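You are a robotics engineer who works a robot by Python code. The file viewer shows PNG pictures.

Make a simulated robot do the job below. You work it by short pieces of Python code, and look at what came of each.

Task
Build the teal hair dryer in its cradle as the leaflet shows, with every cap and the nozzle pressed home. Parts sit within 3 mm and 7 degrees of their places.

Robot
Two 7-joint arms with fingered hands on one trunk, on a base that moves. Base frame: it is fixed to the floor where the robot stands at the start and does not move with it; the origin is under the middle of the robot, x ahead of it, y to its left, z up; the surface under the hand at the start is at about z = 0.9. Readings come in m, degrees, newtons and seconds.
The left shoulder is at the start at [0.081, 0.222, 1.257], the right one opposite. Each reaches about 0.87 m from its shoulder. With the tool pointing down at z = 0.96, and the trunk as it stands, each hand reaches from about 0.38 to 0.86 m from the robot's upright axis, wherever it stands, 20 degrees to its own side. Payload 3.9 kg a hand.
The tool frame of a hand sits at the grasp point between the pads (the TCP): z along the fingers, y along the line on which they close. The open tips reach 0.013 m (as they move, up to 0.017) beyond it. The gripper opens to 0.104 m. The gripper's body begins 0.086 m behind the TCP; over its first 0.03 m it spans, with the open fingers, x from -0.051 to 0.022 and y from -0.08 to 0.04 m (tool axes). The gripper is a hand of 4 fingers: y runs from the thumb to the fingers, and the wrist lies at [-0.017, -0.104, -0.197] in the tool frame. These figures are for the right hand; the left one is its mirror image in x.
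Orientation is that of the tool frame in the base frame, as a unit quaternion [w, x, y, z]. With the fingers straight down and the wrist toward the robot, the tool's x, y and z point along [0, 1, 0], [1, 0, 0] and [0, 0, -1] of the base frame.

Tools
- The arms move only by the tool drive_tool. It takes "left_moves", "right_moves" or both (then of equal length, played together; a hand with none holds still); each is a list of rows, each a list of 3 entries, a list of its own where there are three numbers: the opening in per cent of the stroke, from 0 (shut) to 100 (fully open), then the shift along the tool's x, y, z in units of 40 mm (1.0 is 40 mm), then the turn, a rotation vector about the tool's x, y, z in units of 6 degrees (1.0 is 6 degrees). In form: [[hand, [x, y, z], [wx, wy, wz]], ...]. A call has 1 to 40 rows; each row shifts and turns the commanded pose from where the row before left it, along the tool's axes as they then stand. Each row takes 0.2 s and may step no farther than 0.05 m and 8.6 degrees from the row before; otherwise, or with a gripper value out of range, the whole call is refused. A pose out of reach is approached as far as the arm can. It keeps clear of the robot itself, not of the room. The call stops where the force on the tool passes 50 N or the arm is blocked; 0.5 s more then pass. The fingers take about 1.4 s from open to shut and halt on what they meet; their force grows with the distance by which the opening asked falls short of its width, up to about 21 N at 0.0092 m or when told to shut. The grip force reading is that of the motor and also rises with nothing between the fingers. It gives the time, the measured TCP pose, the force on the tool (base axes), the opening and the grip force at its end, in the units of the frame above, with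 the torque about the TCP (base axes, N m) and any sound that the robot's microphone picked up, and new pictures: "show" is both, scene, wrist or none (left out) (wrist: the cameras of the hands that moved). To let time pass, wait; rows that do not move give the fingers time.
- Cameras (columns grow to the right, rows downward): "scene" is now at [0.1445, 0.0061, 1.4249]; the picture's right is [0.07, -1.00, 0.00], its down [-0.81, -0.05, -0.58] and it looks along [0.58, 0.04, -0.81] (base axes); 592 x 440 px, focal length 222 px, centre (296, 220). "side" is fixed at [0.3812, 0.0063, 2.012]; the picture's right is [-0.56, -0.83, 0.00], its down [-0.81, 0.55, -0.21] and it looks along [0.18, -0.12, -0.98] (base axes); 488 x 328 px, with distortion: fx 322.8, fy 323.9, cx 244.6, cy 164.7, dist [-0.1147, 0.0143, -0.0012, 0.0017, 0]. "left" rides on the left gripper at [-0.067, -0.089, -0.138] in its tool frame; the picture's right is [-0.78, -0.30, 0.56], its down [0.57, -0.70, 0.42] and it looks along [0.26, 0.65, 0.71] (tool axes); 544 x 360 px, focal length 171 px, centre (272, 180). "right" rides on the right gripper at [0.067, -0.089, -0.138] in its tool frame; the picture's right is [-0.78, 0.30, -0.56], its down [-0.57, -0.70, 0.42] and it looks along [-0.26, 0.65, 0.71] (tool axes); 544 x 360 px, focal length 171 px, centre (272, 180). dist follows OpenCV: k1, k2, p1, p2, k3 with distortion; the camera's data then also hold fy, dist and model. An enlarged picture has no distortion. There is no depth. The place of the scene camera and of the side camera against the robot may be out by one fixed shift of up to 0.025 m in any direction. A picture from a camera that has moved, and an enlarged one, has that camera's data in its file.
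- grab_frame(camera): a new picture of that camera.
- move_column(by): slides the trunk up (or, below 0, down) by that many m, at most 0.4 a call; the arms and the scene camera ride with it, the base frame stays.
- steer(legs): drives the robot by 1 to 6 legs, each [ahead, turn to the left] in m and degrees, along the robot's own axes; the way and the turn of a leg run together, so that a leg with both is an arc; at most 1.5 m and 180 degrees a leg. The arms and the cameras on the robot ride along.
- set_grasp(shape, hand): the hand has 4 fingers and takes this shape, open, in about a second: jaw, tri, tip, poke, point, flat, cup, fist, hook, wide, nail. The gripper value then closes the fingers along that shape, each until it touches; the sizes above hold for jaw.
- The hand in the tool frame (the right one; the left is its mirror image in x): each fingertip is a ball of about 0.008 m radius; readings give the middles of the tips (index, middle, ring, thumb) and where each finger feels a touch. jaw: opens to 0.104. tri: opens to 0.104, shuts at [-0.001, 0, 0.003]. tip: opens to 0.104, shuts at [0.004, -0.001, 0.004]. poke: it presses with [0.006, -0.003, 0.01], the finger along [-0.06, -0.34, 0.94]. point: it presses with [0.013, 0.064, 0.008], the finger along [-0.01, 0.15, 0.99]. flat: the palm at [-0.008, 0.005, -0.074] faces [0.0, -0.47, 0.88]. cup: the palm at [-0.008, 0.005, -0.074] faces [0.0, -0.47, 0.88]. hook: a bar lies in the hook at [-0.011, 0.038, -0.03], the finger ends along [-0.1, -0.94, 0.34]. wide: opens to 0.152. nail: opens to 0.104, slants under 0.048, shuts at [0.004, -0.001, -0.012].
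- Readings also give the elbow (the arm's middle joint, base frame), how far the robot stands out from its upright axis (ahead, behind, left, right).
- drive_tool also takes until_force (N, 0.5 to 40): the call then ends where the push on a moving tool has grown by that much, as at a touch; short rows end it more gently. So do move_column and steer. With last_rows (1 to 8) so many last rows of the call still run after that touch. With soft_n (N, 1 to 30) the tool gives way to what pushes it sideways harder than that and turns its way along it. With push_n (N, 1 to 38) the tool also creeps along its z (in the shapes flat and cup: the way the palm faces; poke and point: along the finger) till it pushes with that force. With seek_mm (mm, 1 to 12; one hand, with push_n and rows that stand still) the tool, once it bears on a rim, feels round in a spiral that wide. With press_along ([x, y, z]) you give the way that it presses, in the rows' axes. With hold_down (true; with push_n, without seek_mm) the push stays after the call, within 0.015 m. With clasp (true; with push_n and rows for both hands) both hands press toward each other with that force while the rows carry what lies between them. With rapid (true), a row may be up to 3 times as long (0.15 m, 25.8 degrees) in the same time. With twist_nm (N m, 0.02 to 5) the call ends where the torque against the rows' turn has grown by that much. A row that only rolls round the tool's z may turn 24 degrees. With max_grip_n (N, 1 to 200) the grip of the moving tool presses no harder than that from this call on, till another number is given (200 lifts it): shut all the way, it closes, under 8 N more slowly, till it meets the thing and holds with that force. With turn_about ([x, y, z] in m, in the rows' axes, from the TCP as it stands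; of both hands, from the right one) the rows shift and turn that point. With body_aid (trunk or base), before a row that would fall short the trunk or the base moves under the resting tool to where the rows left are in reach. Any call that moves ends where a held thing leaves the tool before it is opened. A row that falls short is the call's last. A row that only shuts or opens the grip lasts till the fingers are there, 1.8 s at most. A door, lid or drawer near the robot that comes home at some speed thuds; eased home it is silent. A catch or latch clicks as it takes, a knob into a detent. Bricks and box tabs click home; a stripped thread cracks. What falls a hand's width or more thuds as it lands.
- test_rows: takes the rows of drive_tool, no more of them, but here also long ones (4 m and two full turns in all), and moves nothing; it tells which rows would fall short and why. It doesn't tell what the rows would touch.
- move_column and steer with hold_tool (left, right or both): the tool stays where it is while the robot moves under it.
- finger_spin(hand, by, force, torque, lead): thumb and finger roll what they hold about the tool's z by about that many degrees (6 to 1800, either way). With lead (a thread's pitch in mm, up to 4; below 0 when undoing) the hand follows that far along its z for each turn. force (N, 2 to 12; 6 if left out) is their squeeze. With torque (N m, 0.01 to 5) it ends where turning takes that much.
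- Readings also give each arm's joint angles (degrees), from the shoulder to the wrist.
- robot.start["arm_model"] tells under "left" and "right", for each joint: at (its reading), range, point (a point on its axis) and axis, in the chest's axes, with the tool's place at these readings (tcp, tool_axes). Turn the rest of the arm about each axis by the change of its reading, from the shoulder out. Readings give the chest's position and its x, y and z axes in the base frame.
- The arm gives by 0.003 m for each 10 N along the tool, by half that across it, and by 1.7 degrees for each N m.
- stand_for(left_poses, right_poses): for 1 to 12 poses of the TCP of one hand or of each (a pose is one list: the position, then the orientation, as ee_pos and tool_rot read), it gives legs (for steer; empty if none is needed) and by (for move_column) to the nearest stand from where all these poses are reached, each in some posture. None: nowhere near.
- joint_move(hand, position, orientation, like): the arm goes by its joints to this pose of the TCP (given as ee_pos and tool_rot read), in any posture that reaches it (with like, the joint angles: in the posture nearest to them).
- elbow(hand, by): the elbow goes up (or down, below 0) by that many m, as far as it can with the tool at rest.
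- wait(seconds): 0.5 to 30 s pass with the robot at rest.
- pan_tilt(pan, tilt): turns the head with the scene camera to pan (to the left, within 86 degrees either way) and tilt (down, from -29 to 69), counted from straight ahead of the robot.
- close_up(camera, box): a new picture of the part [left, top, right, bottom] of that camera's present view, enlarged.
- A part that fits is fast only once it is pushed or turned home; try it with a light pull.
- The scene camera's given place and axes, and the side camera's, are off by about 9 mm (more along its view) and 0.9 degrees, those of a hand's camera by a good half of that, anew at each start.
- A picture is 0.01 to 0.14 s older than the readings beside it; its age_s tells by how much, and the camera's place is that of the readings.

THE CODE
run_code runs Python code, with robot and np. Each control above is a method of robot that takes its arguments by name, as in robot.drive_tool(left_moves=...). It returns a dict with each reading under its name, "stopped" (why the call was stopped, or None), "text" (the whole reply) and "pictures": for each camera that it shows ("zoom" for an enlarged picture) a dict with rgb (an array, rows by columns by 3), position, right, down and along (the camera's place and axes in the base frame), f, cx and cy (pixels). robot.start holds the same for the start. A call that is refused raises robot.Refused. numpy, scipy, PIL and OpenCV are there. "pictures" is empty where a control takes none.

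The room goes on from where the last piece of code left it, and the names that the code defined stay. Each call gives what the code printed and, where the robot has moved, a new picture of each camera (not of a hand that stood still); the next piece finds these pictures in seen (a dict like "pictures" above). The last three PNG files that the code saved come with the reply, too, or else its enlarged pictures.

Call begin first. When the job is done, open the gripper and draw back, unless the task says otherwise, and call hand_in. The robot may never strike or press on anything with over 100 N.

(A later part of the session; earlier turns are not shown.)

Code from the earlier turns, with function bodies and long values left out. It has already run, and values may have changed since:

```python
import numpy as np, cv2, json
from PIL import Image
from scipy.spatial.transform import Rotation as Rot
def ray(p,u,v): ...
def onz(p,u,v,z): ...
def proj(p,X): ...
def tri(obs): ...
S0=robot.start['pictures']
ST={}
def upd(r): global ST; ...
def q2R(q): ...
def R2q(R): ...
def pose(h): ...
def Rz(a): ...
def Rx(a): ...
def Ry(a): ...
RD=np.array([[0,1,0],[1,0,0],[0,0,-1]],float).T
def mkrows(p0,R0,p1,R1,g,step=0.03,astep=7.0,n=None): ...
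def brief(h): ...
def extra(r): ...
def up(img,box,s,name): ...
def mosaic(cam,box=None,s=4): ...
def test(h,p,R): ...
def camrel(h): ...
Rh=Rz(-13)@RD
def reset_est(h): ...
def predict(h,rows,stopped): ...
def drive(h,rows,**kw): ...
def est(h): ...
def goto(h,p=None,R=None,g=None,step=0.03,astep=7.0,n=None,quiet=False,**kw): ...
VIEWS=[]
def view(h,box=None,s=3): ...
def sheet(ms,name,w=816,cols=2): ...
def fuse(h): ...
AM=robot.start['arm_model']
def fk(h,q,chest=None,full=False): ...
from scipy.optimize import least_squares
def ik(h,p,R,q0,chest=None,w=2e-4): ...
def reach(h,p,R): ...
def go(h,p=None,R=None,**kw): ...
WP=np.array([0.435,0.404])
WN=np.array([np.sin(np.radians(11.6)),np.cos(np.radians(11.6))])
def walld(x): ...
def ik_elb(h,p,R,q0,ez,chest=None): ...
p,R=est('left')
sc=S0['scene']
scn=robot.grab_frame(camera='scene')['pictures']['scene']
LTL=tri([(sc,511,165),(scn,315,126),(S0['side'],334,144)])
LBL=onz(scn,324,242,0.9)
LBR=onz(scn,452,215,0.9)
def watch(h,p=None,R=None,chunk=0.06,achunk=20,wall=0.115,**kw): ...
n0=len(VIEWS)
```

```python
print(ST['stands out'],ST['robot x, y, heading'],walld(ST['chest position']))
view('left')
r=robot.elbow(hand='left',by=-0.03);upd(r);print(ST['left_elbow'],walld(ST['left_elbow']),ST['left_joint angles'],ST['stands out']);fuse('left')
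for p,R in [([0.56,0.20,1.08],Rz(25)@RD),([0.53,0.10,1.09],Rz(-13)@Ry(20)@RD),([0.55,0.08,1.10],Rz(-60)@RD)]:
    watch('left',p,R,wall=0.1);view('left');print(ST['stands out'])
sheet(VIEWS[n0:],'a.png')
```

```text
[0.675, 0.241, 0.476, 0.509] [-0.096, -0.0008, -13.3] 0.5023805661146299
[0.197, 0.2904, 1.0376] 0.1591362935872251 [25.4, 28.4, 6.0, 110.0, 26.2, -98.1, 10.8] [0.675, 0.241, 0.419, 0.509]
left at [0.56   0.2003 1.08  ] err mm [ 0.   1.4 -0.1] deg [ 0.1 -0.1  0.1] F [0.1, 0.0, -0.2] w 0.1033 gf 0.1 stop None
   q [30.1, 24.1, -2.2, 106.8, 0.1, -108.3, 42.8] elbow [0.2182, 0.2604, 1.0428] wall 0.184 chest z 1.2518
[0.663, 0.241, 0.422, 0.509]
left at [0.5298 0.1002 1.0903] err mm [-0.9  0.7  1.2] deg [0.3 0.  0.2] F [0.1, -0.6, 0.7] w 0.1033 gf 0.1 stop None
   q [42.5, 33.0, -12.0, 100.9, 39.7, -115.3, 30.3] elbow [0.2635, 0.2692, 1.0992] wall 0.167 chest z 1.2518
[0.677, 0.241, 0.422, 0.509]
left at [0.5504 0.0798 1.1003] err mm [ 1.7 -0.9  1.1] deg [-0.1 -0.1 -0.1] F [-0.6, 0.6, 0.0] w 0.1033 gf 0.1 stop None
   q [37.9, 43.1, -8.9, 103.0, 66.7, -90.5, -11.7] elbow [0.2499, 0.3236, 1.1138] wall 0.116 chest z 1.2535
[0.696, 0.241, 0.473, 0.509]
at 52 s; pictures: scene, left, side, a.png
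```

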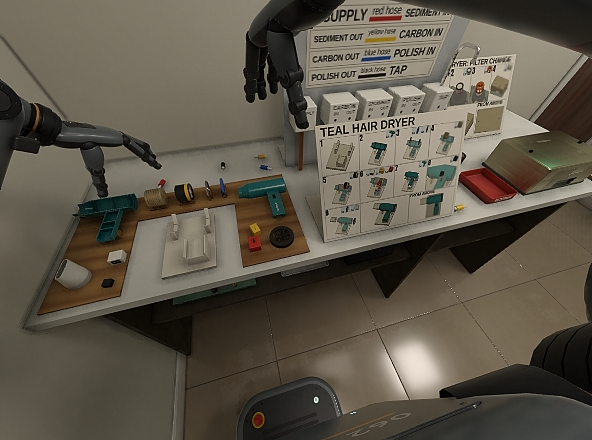

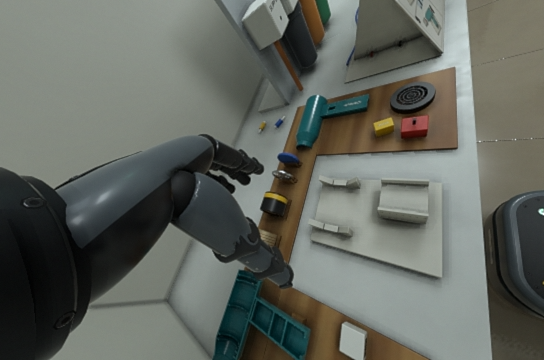

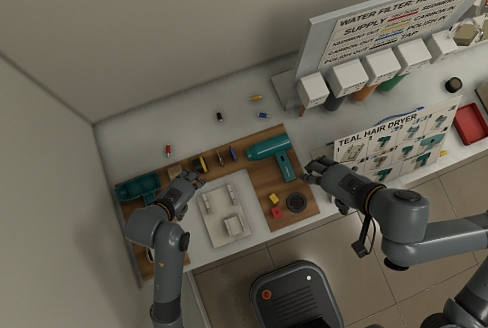

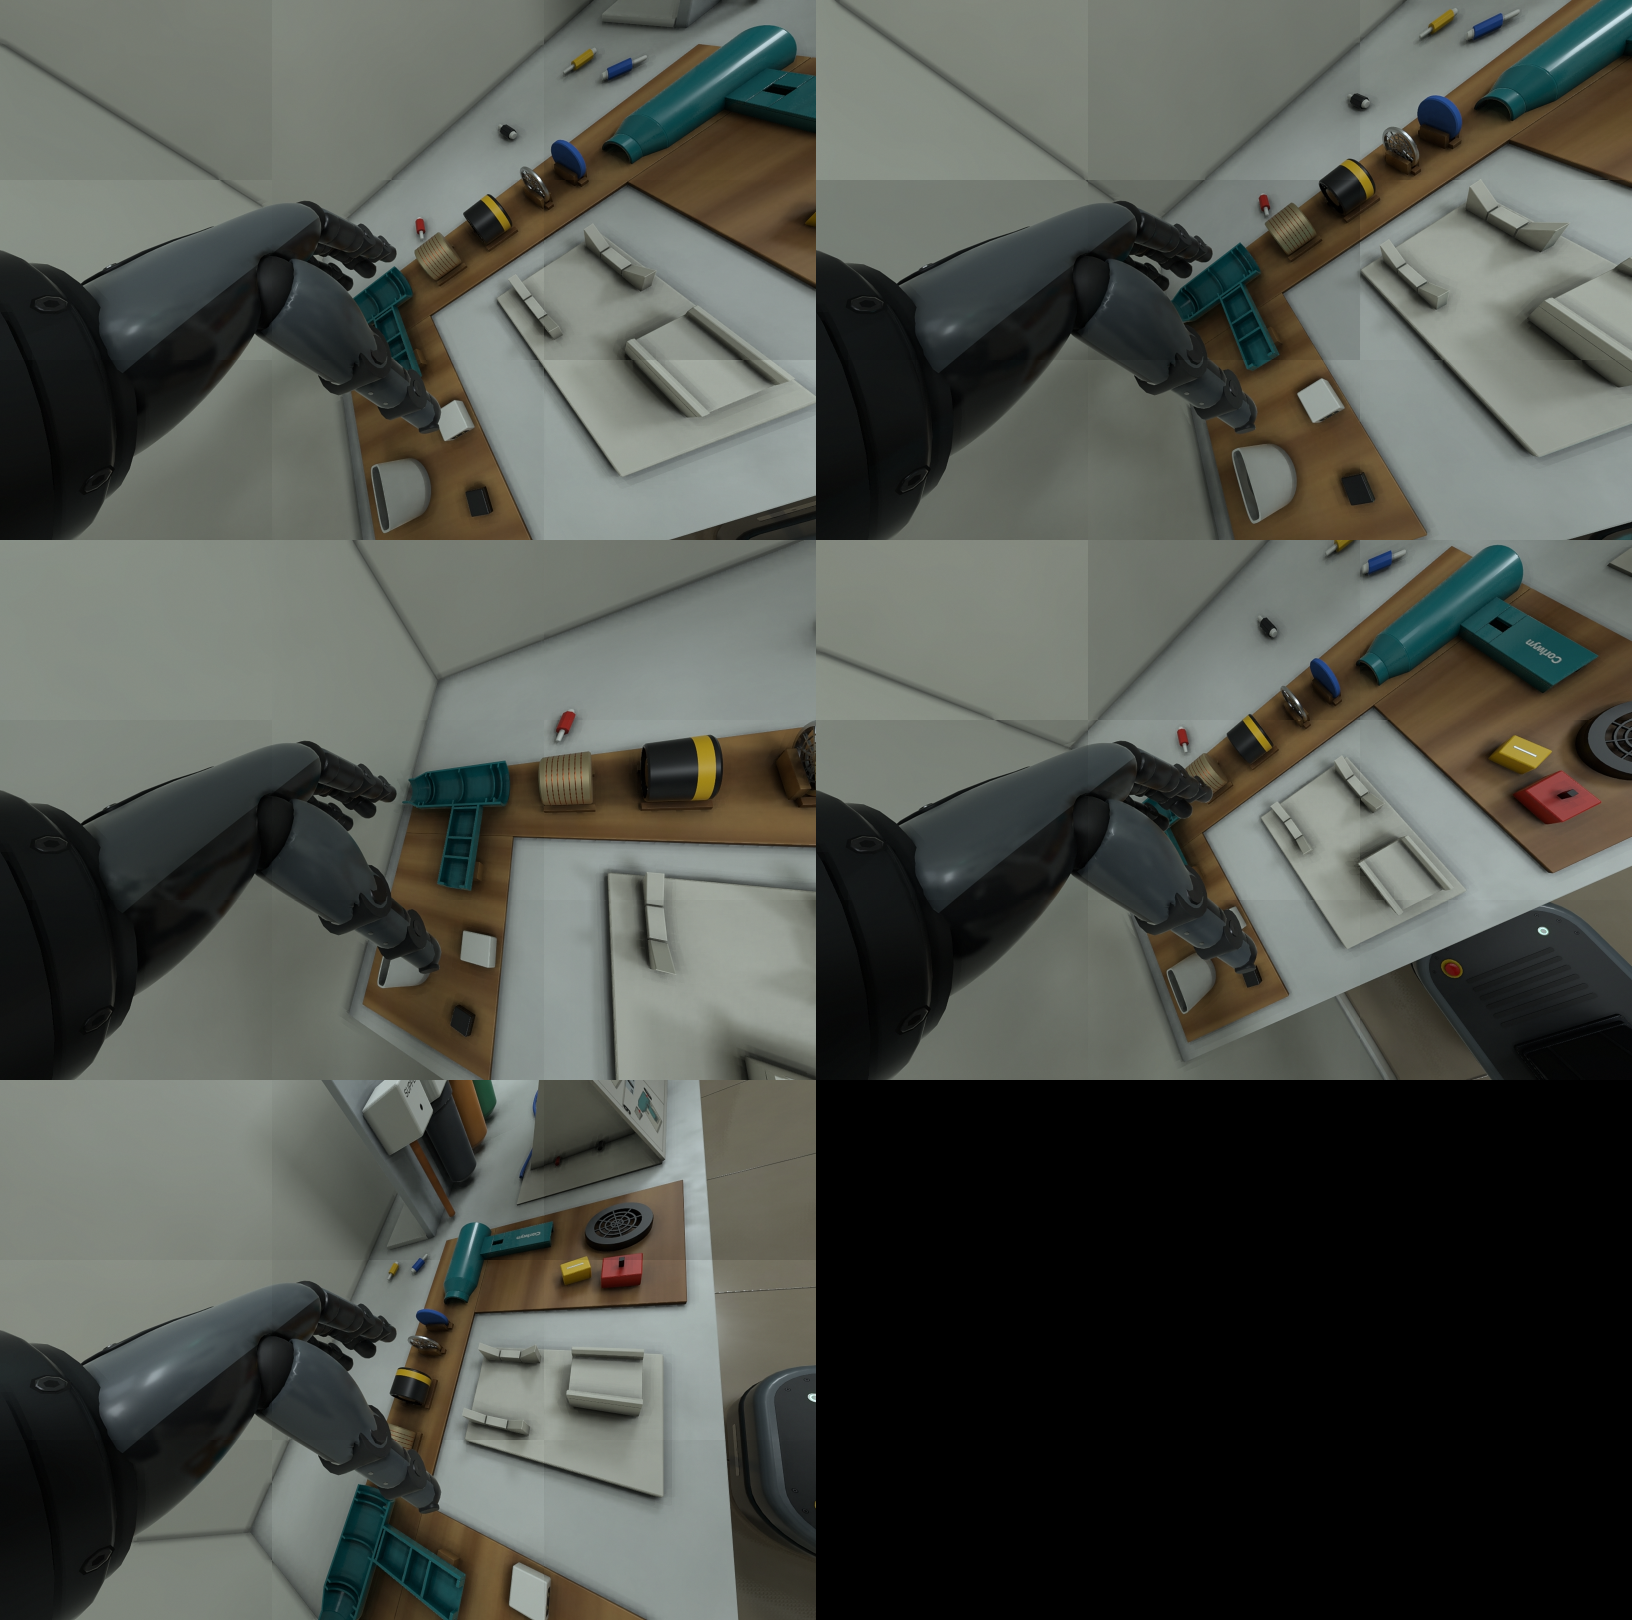

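```python
from scipy.ndimage import map_coordinates,gaussian_filter
def camR(m): 
    M=np.array([m['right'],m['down'],m['along']]).T;U,_,Vt=np.linalg.svd(M);return U@Vt
NOM={}
for h in('left','right'):
    vs=[m for m in VIEWS if m['cam']==h]
    t=np.array([m['est'][1].T@(m['position']-m['est'][0]) for m in vs]);Rr=Rot.from_matrix([m['est'][1].T@camR(m) for m in vs]).mean().as_matrix()
    print(h,t.mean(0),t.std(0)*1000,Rr.T)
    NOM[h]=(np.array([0.067*(1 if h=='right' else -1),-0.089,-0.138]),Rr)
def toolfrom(m):
    t,Rr=NOM[m['cam']];R1=camR(m)@Rr.T;p,R=m['est']
    R=Rot.from_matrix([R,R1]).mean([0.65,0.35]).as_matrix()
    return 0.65*p+0.35*(m['position']-R@t),R
HE={h:(NOM[h][0].copy(),NOM[h][1].copy()) for h in NOM}
def mkcam(m,tool,he=None):
    t,Rr=HE[m['cam']] if he is None else he;p,R=tool;Rc=R@Rr
    c=dict(m);c.update(position=p+R@t,right=Rc[:,0],down=Rc[:,1],along=Rc[:,2]);c['toolc']=tool;return c
V0=[mkcam(m,toolfrom(m)) for m in VIEWS]
print([(i,m['cam']) for i,m in enumerate(VIEWS)])
c=V0[2]
pts={'A':(895-816,59),'B':(943-816,170),'C':(1134-816,168),'D':(1209-816,313),'E':(1044-816,405)}
for k,uv in pts.items(): print(k,onz(c,uv[0]*2,uv[1]*2,0.903))
c=V0[-1]
for k,uv in {'D':(476,1312-1080),'E':(686,1302-1080),'F':(683,1181-1080),'G':(446,1240-1080)}.items(): print(k,onz(c,uv[0]*2,uv[1]*2,0.903))
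```

```text
left [-0.0674 -0.0896 -0.1384] [0.3468 0.9643 0.7744] [[-0.776  -0.2952  0.5574]
 [ 0.5719 -0.7021  0.4242]
 [ 0.2662  0.648   0.7137]]
right [ 0.0678 -0.0897 -0.1383] [0.6468 1.5498 0.3934] [[-0.7763  0.2961 -0.5565]
 [-0.5717 -0.7027  0.4235]
 [-0.2656  0.6469  0.7148]]
[(0, 'left'), (1, 'right'), (2, 'right'), (3, 'right'), (4, 'right'), (5, 'right'), (6, 'right'), (7, 'right'), (8, 'right'), (9, 'right'), (10, 'left'), (11, 'left'), (12, 'left'), (13, 'left'), (14, 'left')]
A [0.4509 0.3732 0.903 ]
B [0.4143 0.2112 0.903 ]
C [0.6453 0.1594 0.903 ]
D [ 0.5741 -0.1173  0.903 ]
E [ 0.3511 -0.0672  0.903 ]
D [ 0.5802 -0.1274  0.903 ]
E [ 0.3498 -0.0767  0.903 ]
F [ 0.3108 -0.2535  0.903 ]
G [ 0.6501 -0.3317  0.903 ]
at 52 s; pictures: none, as the robot has not moved
```

```python
# mat params: theta, uF, uI, uB, vA, vB, vE, vF, zt, th
def Rth(th): return Rz(th)
th0=-12.7
for k,x in dict(A=[.4509,.3732],B=[.4143,.2112],C=[.6453,.1594],D=[.577,-.122],E=[.350,-.072],F=[.3108,-.2535],G=[.6501,-.3317]).items(): print(k,(Rz(th0).T@np.r_[x,0])[:2])
MAT=np.array([th0,0.358,0.592,0.707,0.463,0.297,0.007,-0.179,0.900,0.003])
def matedges(M):
    th,uF,uI,uB,vA,vB,vE,vF,zt,t=M
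    # (p0,p1,outward normal)
    E=[((uF,vA),(uF,vB),(-1,0)),((uF,vB),(uI,vB),(0,-1)),((uI,vB),(uI,vE),(-1,0)),((uI,vE),(uF,vE),(0,1)),((uF,vE),(uF,vF),(-1,0)),((uF,vF),(uI,vF),(0,-1)),((uB,vF),(uB,vA),(1,0)),((uI,vA),(uF,vA),(0,1))]
    R=Rz(th);return [(R@np.r_[a,zt],R@np.r_[b,zt],R@np.r_[n,0]) for a,b,n in E]
def chroma(m):
    if 'ch' not in m:
        a=m['rgb'].astype(np.float32);m['ch']=gaussian_filter(a[...,0]-a[...,2],0.8);m['lum']=gaussian_filter(a.mean(2),0.8)
    return m['ch'],m['lum']
def find_mat(c,m,M,rng,ns=30):
    ch,lum=chroma(m);H,W=ch.shape;out=[]
    for ei,(a,b,n) in enumerate(matedges(M)):
        for s in np.linspace(0.06,0.94,ns):
            X=a+(b-a)*s; facing=(c['position']-X)@n>0
            X=X+(0 if facing else 1)*np.array([0,0,M[9]])
            if (X-c['position'])@c['along']<0.05: continue
            uv=proj(c,[X,X+(b-a)*0.01,X+n*0.002]);t=uv[1]-uv[0];t/=np.linalg.norm(t);nn=np.array([-t[1],t[0]])
            if nn@(uv[2]-uv[0])<0: nn=-nn
            if not(rng+14<uv[0,0]<W-rng-14 and rng+14<uv[0,1]<H-rng-14): continue
            d=np.arange(-rng-8,rng+8.01,0.5)
            P=uv[0][None,None]+d[:,None,None]*nn+np.arange(-3,4)[None,:,None]*t
            cp=map_coordinates(ch,[P[...,1],P[...,0]],order=1).mean(1);lp=map_coordinates(lum,[P[...,1],P[...,0]],order=1).mean(1)
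            # luminance step, wood(dark) -> table(bright), with chroma check
            g=np.gradient(lp);best=None
            for i in np.argsort(-g[16:-16])[:12]+16:
                if g[i]>=g[i-1] and g[i]>=g[i+1] and g[i]>1.0:
                    ci=cp[i-14:i-6].mean()/(lp[i-14:i-6].mean()+5);co=cp[i+6:i+14].mean()/(lp[i+6:i+14].mean()+5)
                    if ci>0.45 and co<0.2 and lp[i+6:i+14].mean()>55: best=i;break
            if best is None: continue
            i=best;w=np.clip(g[i-3:i+4],0,None);dd=(d[i-3:i+4]*w).sum()/w.sum()
            out.append((ei,facing,*(uv[0]+dd*nn)))
    return np.array(out).reshape(-1,6-2)
def edge_res(c,obs,M):
    E=matedges(M);A=np.array([E[int(e)][0] for e in obs[:,0]]);B=np.array([E[int(e)][1] for e in obs[:,0]])
    dz=np.outer(1-obs[:,1],[0,0,M[9]]);A=A+dz-c['position'];B=B+dz-c['position']
    N=np.cross(A,B);Rc=np.array([c['right'],c['down'],c['along']]);N=N@Rc.T
    x=(obs[:,2]-c['cx'])/c['f'];y=(obs[:,3]-c['cy'])/c['f']
    return (N[:,0]*x+N[:,1]*y+N[:,2])/np.hypot(N[:,0],N[:,1])*c['f']
def pert(T,x): return T[0]+x[:3]*1e-3,Rot.from_rotvec(np.radians(x[3:6])).as_matrix()@T[1]
T0=[toolfrom(m) for m in VIEWS];NV=len(VIEWS)
def unpack(x):
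    M=MAT+x[:10]*np.r_[1,[1e-3]*9]
    he={'left':pert(NOM['left'],x[10:16]),'right':pert(NOM['right'],x[16:22])}
    return M,he,[mkcam(m,pert(T0[i],x[22+6*i:28+6*i]),he[m['cam']]) for i,m in enumerate(VIEWS[:NV])]
x=np.zeros(22+6*NV)
for rng in(22,10,5,4):
    M,he,C=unpack(x)
    OBS=[find_mat(C[i],VIEWS[i],M,rng) for i in range(NV)]
    def f(x):
        M,he,C=unpack(x)
        r=np.concatenate([edge_res(C[i],OBS[i],M) for i in range(NV) if len(OBS[i])])
        s=rng/8;r=np.sign(r)*np.sqrt(2*np.log1p((r/s)**2/2))*s/0.8
        return np.r_[r,x[10:22]/np.tile([4,4,4,.5,.5,.5],2),x[22:]/np.tile([.6,.6,.6,.1,.1,.1],NV)]
    s=least_squares(f,x,max_nfev=15);x=s.x;M,he,C=unpack(x)
    print(rng,[len(o) for o in OBS],[round(float(np.median(np.abs(edge_res(C[i],OBS[i],M)))),2) for i in range(NV)])
print(M);print(x[10:16],x[16:22]);print(x[22:].reshape(-1,6).round(2))
cov=np.linalg.inv(s.jac.T@s.jac);print(np.sqrt(np.diag(cov))[:22].round(2))
```

```text
A [0.3578 0.4632]
B [0.3577 0.2971]
C [0.5945 0.2974]
D [0.5897 0.0078]
E [0.3573 0.0067]
F [ 0.3589 -0.179 ]
G [ 0.7071 -0.1807]
22 [163, 144, 193, 169, 168, 166, 180, 113, 127, 105, 119, 97, 77, 165, 118] [0.2, 0.12, 0.24, 0.25, 0.12, 0.14, 0.38, 0.12, 0.4, 0.11, 0.11, 0.13, 0.12, 0.29, 0.12]
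10 [168, 145, 194, 172, 171, 169, 189, 150, 166, 105, 116, 98, 108, 166, 119] [0.2, 0.06, 0.13, 0.13, 0.08, 0.08, 0.3, 0.1, 0.25, 0.1, 0.07, 0.04, 0.09, 0.25, 0.09]
5 [167, 142, 196, 172, 168, 171, 189, 149, 167, 108, 118, 99, 109, 167, 119] [0.23, 0.05, 0.07, 0.1, 0.06, 0.06, 0.15, 0.09, 0.14, 0.08, 0.05, 0.04, 0.07, 0.26, 0.08]
4 [168, 143, 197, 173, 169, 171, 189, 149, 166, 109, 118, 99, 109, 166, 119] [0.21, 0.05, 0.07, 0.1, 0.07, 0.06, 0.09, 0.08, 0.11, 0.07, 0.04, 0.05, 0.07, 0.21, 0.07]
[-12.6862   0.3496   0.5838   0.6886   0.4554   0.2909   0.0077  -0.1725   0.9016   0.0042]
[-4.6417 -4.3659  5.6051  0.1081 -0.1334  0.4992] [-0.313  -6.8207 -1.8877  0.3449 -0.1876  0.0392]
[[ 0.45 -0.6  -0.79 -0.08  0.05 -0.08]
 [-0.18 -0.61 -0.21 -0.06  0.04  0.05]
 [-0.02  0.38 -0.38  0.04  0.03  0.  ]
 [-1.13 -0.51  0.57 -0.07  0.03 -0.24]
 [ 0.29  0.02  0.66 -0.05 -0.08 -0.1 ]
 [-0.11 -0.14  0.68 -0.04  0.    0.08]
 [ 0.1  -0.25 -0.55 -0.06  0.04  0.05]
 [ 0.3   0.41 -0.45  0.07  0.01  0.16]
 [ 0.14  0.05 -0.1   0.03  0.02 -0.03]
 [ 0.46  0.94 -0.06  0.05  0.    0.06]
 [-0.43  0.04 -0.42  0.05  0.01  0.01]
 [-0.33 -0.37  0.13 -0.02  0.01 -0.01]
 [-0.05 -0.09  0.94 -0.01  0.02  0.05]
 [ 0.21  0.51 -0.13  0.05  0.01 -0.02]
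 [ 0.31  0.23  0.11 -0.09 -0.07  0.01]]
[0.11 0.4  0.56 0.78 1.17 0.95 0.88 1.08 1.02 0.27 0.52 0.5  0.92 0.06 0.05 0.11 0.46 0.44 0.91 0.04 0.04 0.11]
at 52 s; pictures: none, as the robot has not moved
```

```python
MAT=M.copy();HE=he;CAL=C;TH=MAT[0];RT=Rz(TH);ZT=MAT[8];ZM=MAT[8]+MAT[9]
def W(u,v=None,z=None):
    x=np.array(u,float) if v is None else np.array([u,v,z],float)
    return (x/1000)@RT.T
def Tm(x): return np.array(x)@RT*1000
def localize(m,rngs=(14,6,4),prior=(.7,.12),quiet=False):
    t0=toolfrom(m);y=np.zeros(6)
    for rng in rngs:
        rng=rng*m['f']/513
        ob=find_mat(mkcam(m,pert(t0,y)),m,MAT,rng,ns=50)
        if len(ob)<5: break
        def f(y):
            r=edge_res(mkcam(m,pert(t0,y)),ob,MAT);s=rng/8
            return np.r_[np.sign(r)*np.sqrt(2*np.log1p((r/s)**2/2))*s/0.8,y/np.repeat(prior,3)]
        y=least_squares(f,y).x
    c=mkcam(m,pert(t0,y))
    if not quiet: print('loc',m['cam'],len(ob),'edges',np.unique(ob[:,0]) if len(ob) else '','res',np.median(np.abs(edge_res(c,ob,MAT))).round(2) if len(ob) else '', 'corr',y.round(2),'tool',Tm(c['toolc'][0]).round(1))
    return c
def warp(c,O,ex,ey,w,h,s):
    # plane through O (table mm), image right=ex, image down=ey, w,h in mm, s px/mm, centred on O
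    a=(np.arange(int(w*s))+.5)/s-w/2;b=(np.arange(int(h*s))+.5)/s-h/2
    P=np.array(O,float)+a[None,:,None]*np.array(ex,float)+b[:,None,None]*np.array(ey,float)
    uv=proj(c,W(P.reshape(-1,3))).reshape(len(b),len(a),2).astype(np.float32)
    return cv2.remap(c['rgb'],uv[...,0],uv[...,1],cv2.INTER_CUBIC)
def grid(img,O,ex,ey,w,h,s,gs=10,gain=None,label=''):
    img=img.astype(np.float32)
    if gain is None: gain=min(3,235/max(1,np.percentile(img,99)))
    img=np.clip(img*gain,0,255).astype(np.uint8).copy();ov=img.copy()
    ia=int(np.argmax(np.abs(ex)));ib=int(np.argmax(np.abs(ey)));sa=np.sign(ex[ia]);sb=np.sign(ey[ib]);tx=[]
    for val in np.arange(np.ceil((O[ia]-w/2)/gs)*gs,O[ia]+w/2,gs):
        x=int(round(((val-O[ia])*sa+w/2)*s-.5));cv2.line(ov,(x,0),(x,img.shape[0]),(255,255,0),1);tx.append((f'{val:.0f}',(x+2,12)))
    for val in np.arange(np.ceil((O[ib]-h/2)/gs)*gs,O[ib]+h/2,gs):
        y=int(round(((val-O[ib])*sb+h/2)*s-.5));cv2.line(ov,(0,y),(img.shape[1],y),(255,255,0),1);tx.append((f'{val:.0f}',(2,y-2)))
    img=cv2.addWeighted(img,.75,ov,.25,0)
    for t,p in tx+[(label,(40,img.shape[0]-6))]:
        cv2.putText(img,t,p,0,.4,(0,0,0),3,cv2.LINE_AA);cv2.putText(img,t,p,0,.4,(255,255,0),1,cv2.LINE_AA)
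    return img
def top(c,O,w,h,s,gs=10,**k): 
    a=(O,(0,-1,0),(-1,0,0),w,h,s);return grid(warp(c,*a),*a,gs,label=f"v{c.get('id')} z={O[2]:.1f}",**k)
def front(c,O,w,h,s,gs=10,**k):
    a=(O,(0,-1,0),(0,0,-1),w,h,s);return grid(warp(c,*a),*a,gs,label=f"v{c.get('id')} u={O[0]:.1f}",**k)
def sidev(c,O,w,h,s,gs=10,**k):
    a=(O,(1,0,0),(0,0,-1),w,h,s);return grid(warp(c,*a),*a,gs,label=f"v{c.get('id')} v={O[1]:.1f}",**k)
def tile(ims,name,cols=2):
    h=max(i.shape[0] for i in ims);w=max(i.shape[1] for i in ims)
    ims=[np.pad(i,((0,h-i.shape[0]+4),(0,w-i.shape[1]+4),(0,0))) for i in ims]
    while len(ims)%cols: ims.append(ims[0]*0)
    Image.fromarray(np.vstack([np.hstack(ims[i:i+cols]) for i in range(0,len(ims),cols)])).save(name)
tile([top(CAL[0],(525,140,905.8),680,400,2.2,gs=20)],'a.png',1)
tile([top(CAL[3],(525,140,905.8),680,400,2.2,gs=20)],'b.png',1)
for i,c in enumerate(CAL): print(i,c['cam'],Tm(c['position']).round(0))
```

```text
0 left [ 360.  163. 1295.]
1 right [ 352.   43. 1299.]
2 right [ 335.    3. 1240.]
3 right [ 366.   -6. 1240.]
4 right [ 412.   48. 1267.]
5 right [ 348.    3. 1422.]
6 right [ 341.    5. 1289.]
7 right [ 431.  -27. 1220.]
8 right [ 370.   40. 1267.]
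9 right [ 319.   53. 1199.]
10 left [ 401.  184. 1211.]
11 left [ 408.  247. 1203.]
12 left [ 472.  204. 1213.]
13 left [ 452.  143. 1247.]
14 left [ 403.  219. 1233.]
at 52 s; pictures: a.png, b.png
```

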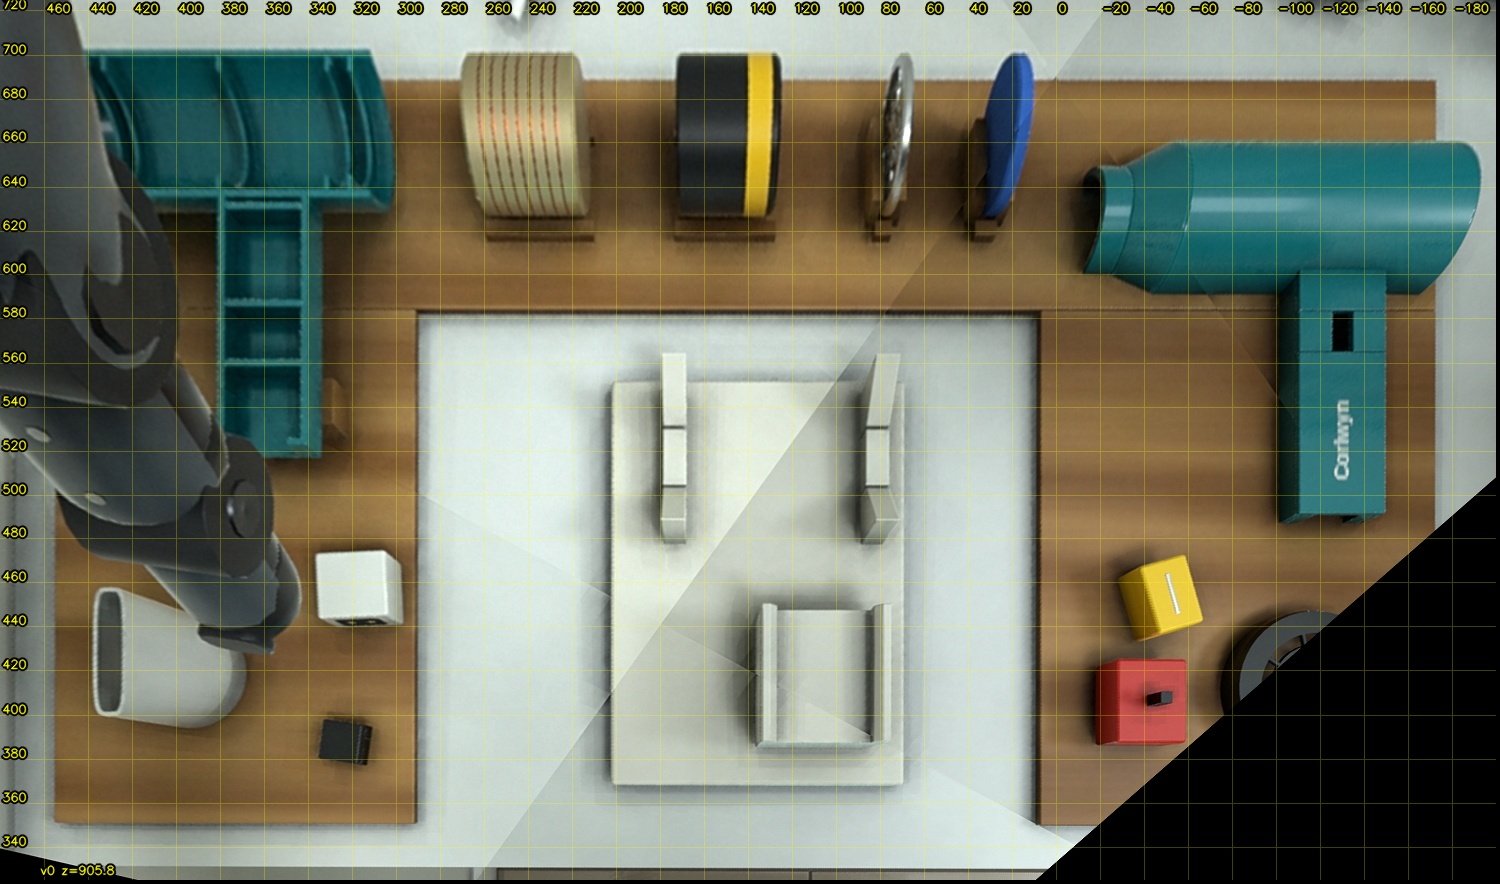

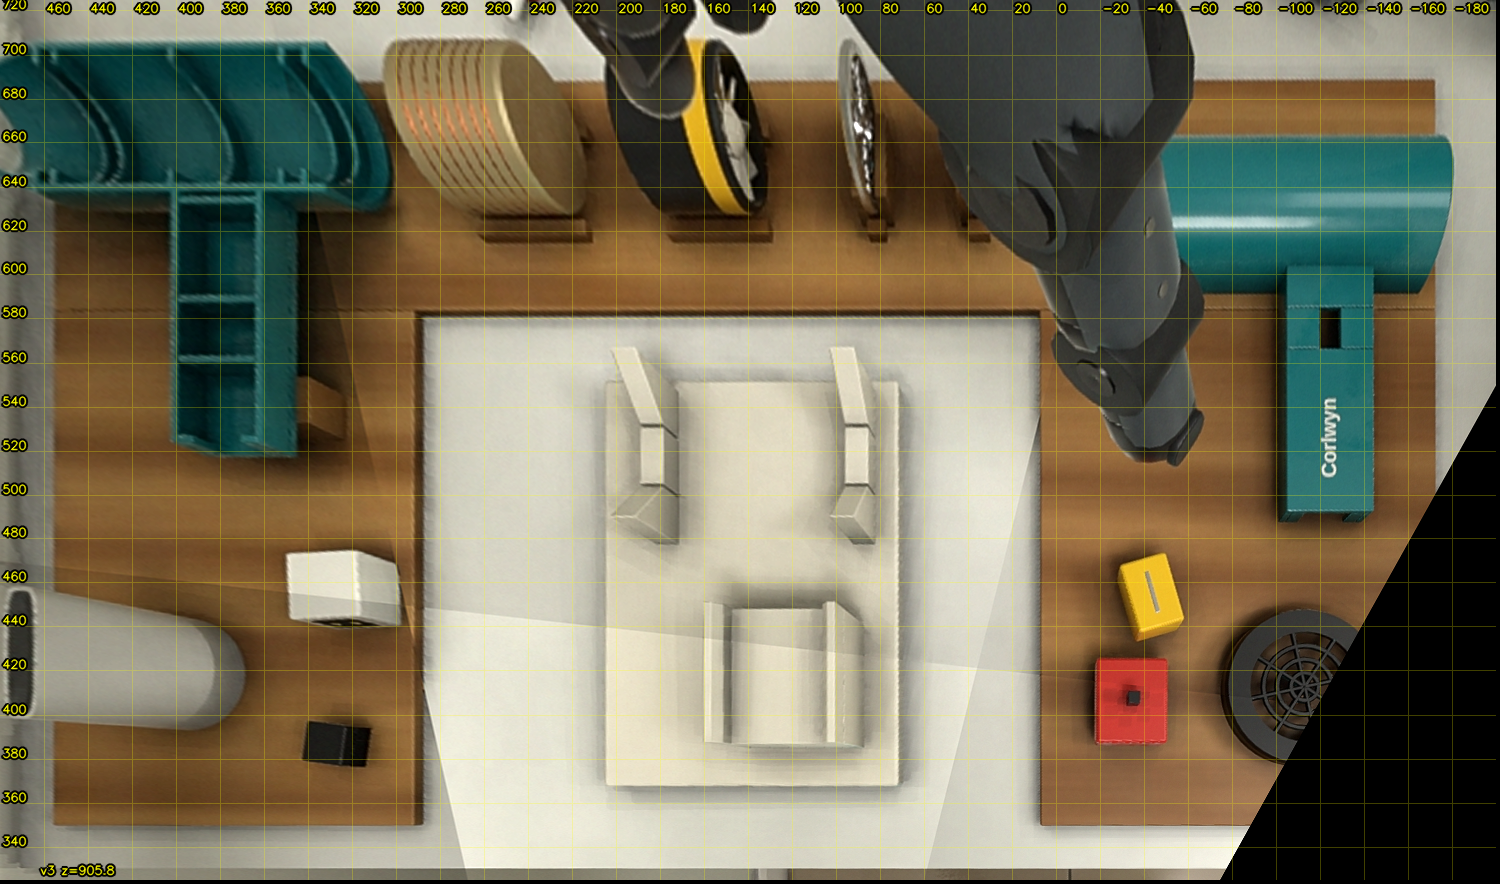

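```python
def triT(obs):
    # obs: (cam,(u,v,z)) points on rays
    A=np.zeros((3,3));b=np.zeros(3);rs=[]
    for c,X in obs:
        o=Tm(c['position']);d=np.array(X,float)-o;d/=np.linalg.norm(d);Mx=np.eye(3)-np.outer(d,d);A+=Mx;b+=Mx@o;rs.append((o,d))
    X=np.linalg.solve(A,b);return X.round(1),[round(float(np.linalg.norm(np.cross(X-o,d))),1) for o,d in rs]
def px2top(O,w,h,s,x,y): return np.array([O[0]+h/2-y/s,O[1]+w/2-x/s,O[2]])
tile([top(CAL[i],(465,135,930),150,200,5) for i in(11,9)],'a.png',2)
tile([top(CAL[i],(595,375,935),180,200,4.5) for i in(11,4)],'b.png',2)
```

```text
at 52 s; pictures: a.png, b.png
```

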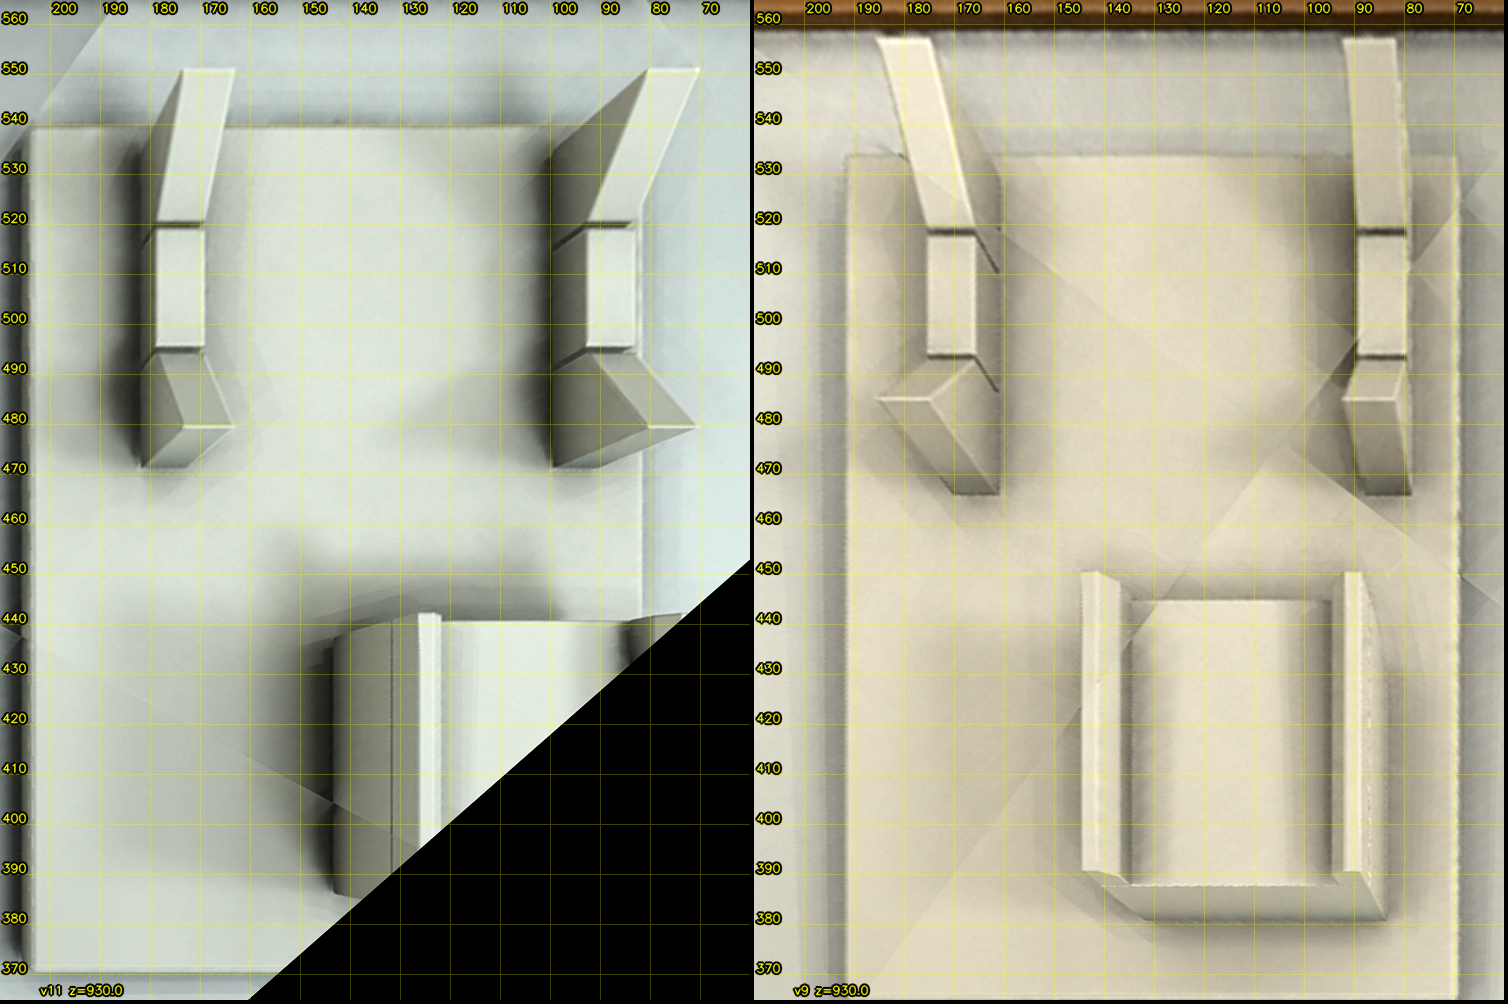

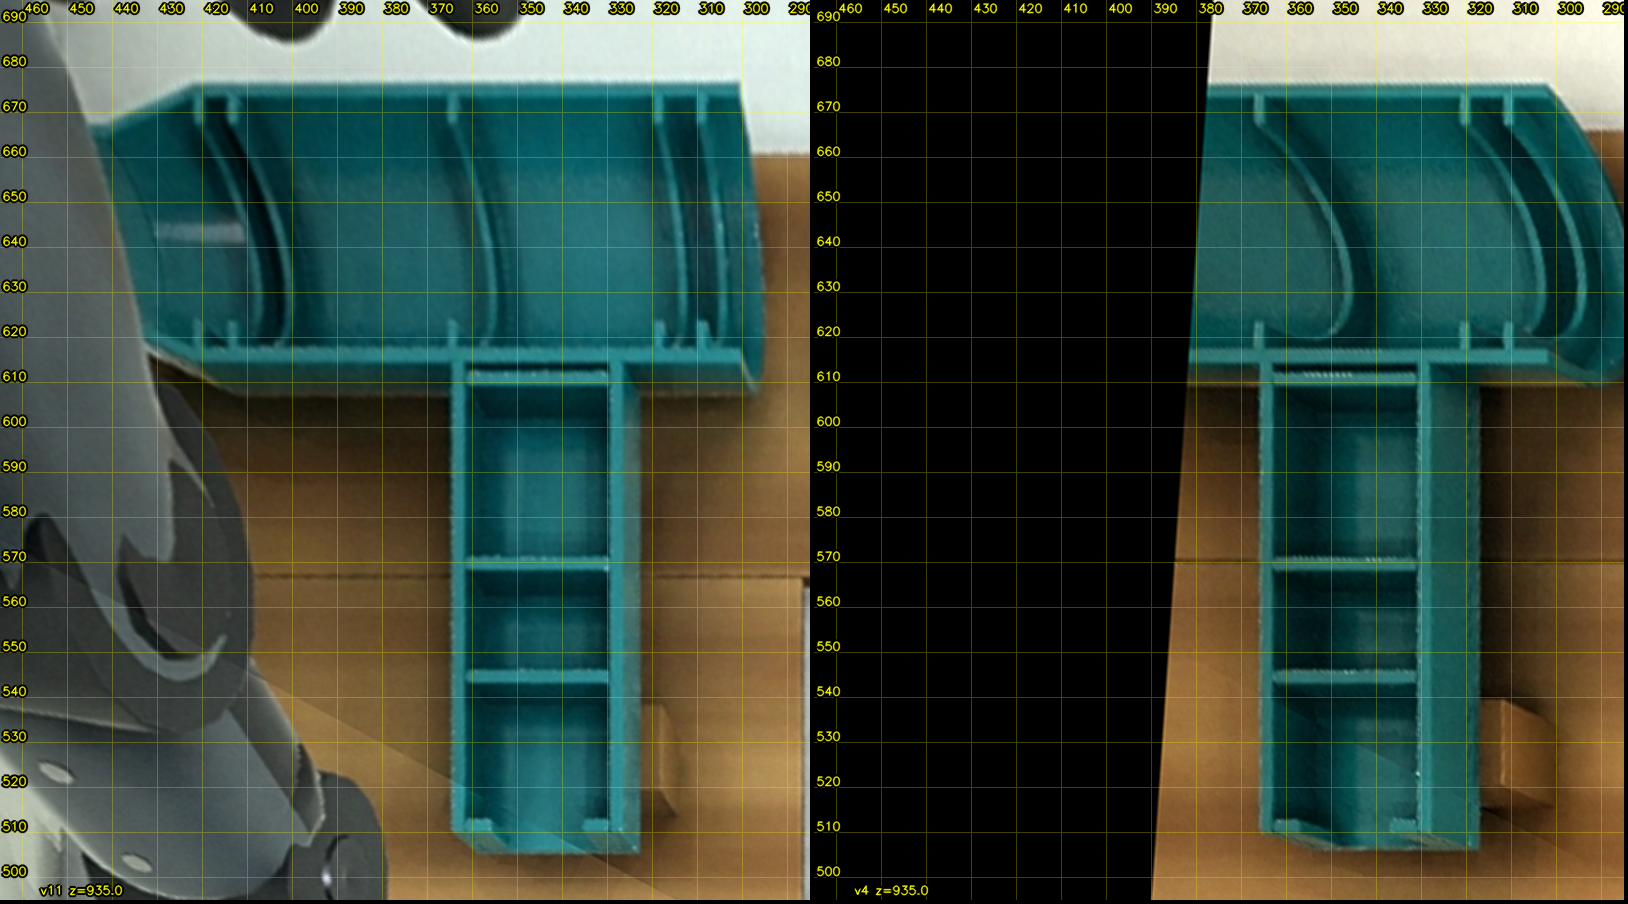

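```python
def TT(a,cams,off,D):
    for k,ps in D.items():
        print(k,*triT([(c,px2top(*a,p[0]-o[0],p[1]-o[1])) for c,o,p in zip(cams,off,ps) if p is not None]))
TT(((465,135,930),150,200,5),[CAL[11],CAL[9]],[(0,0),(754,0)],{
'Lfar1':[(184,69),(877,38)],'Lfar2':[(235,69),(931,38)],'Lnear1':[(184,427),(877,398)],'Rfar1':[(648,69),(1343,38)],'Rfar2':[(699,69),(1396,38)],'Rnear1':[(648,427),(1343,398)],
'flatfar':[(156,228),(927,236)],'flatnear':[(204,346),(976,354)],'base':[(31,126),(846,155)],'wallL':[(420,613),(1082,572)]})
TT(((595,375,935),180,200,4.5),[CAL[11],CAL[4]],[(0,0),(814,0)],{'rearfar':[(740,84),(1548,85)],'rearnear':[(742,362),(1548,362)],'hendL':[(452,831),(1261,833)],'hendR':[(623,831),(1431,833)],'hbot':[(640,852),(1479,849)]})
tile([top(CAL[i],(415,115,945),80,80,8) for i in(0,9,7,14)],'a.png',2)
tile([top(CAL[i],(590,380,937),190,200,4.2) for i in(12,14)],'b.png',2)
tile([top(CAL[i],(645,140,932),300,110,5) for i in(0,12,2)],'c.png',1)
```

```text
Lfar1 [542.9 177.5 946.2] [0.2, 0.2]
Lfar2 [543.3 167.6 945.5] [0.3, 0.3]
Lnear1 [475.4 177.5 946.1] [0.0, 0.0]
Rfar1 [543.1  89.9 945.9] [0.2, 0.2]
Rfar2 [543.3  80.  945.5] [0.3, 0.3]
Rnear1 [475.6  89.9 945.8] [0.1, 0.1]
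flatfar [521.4 177.6 925.2] [0.0, 0.0]
flatnear [497.5 167.7 924.9] [0.0, 0.0]
base [548.6 201.  911.8] [0.0, 0.0]
wallL [439.3 136.4 953.4] [0.2, 0.2]
rearfar [674.3 300.1 937.2] [0.1, 0.1]
rearnear [612.6 299.6 937.8] [0.2, 0.2]
hendL [509.3 363.5 937.3] [0.1, 0.1]
hendR [509.2 325.8 937.6] [0.1, 0.1]
hbot [509.4 325.7 924.6] [0.1, 0.1]
at 52 s; pictures: a.png, b.png, c.png
```

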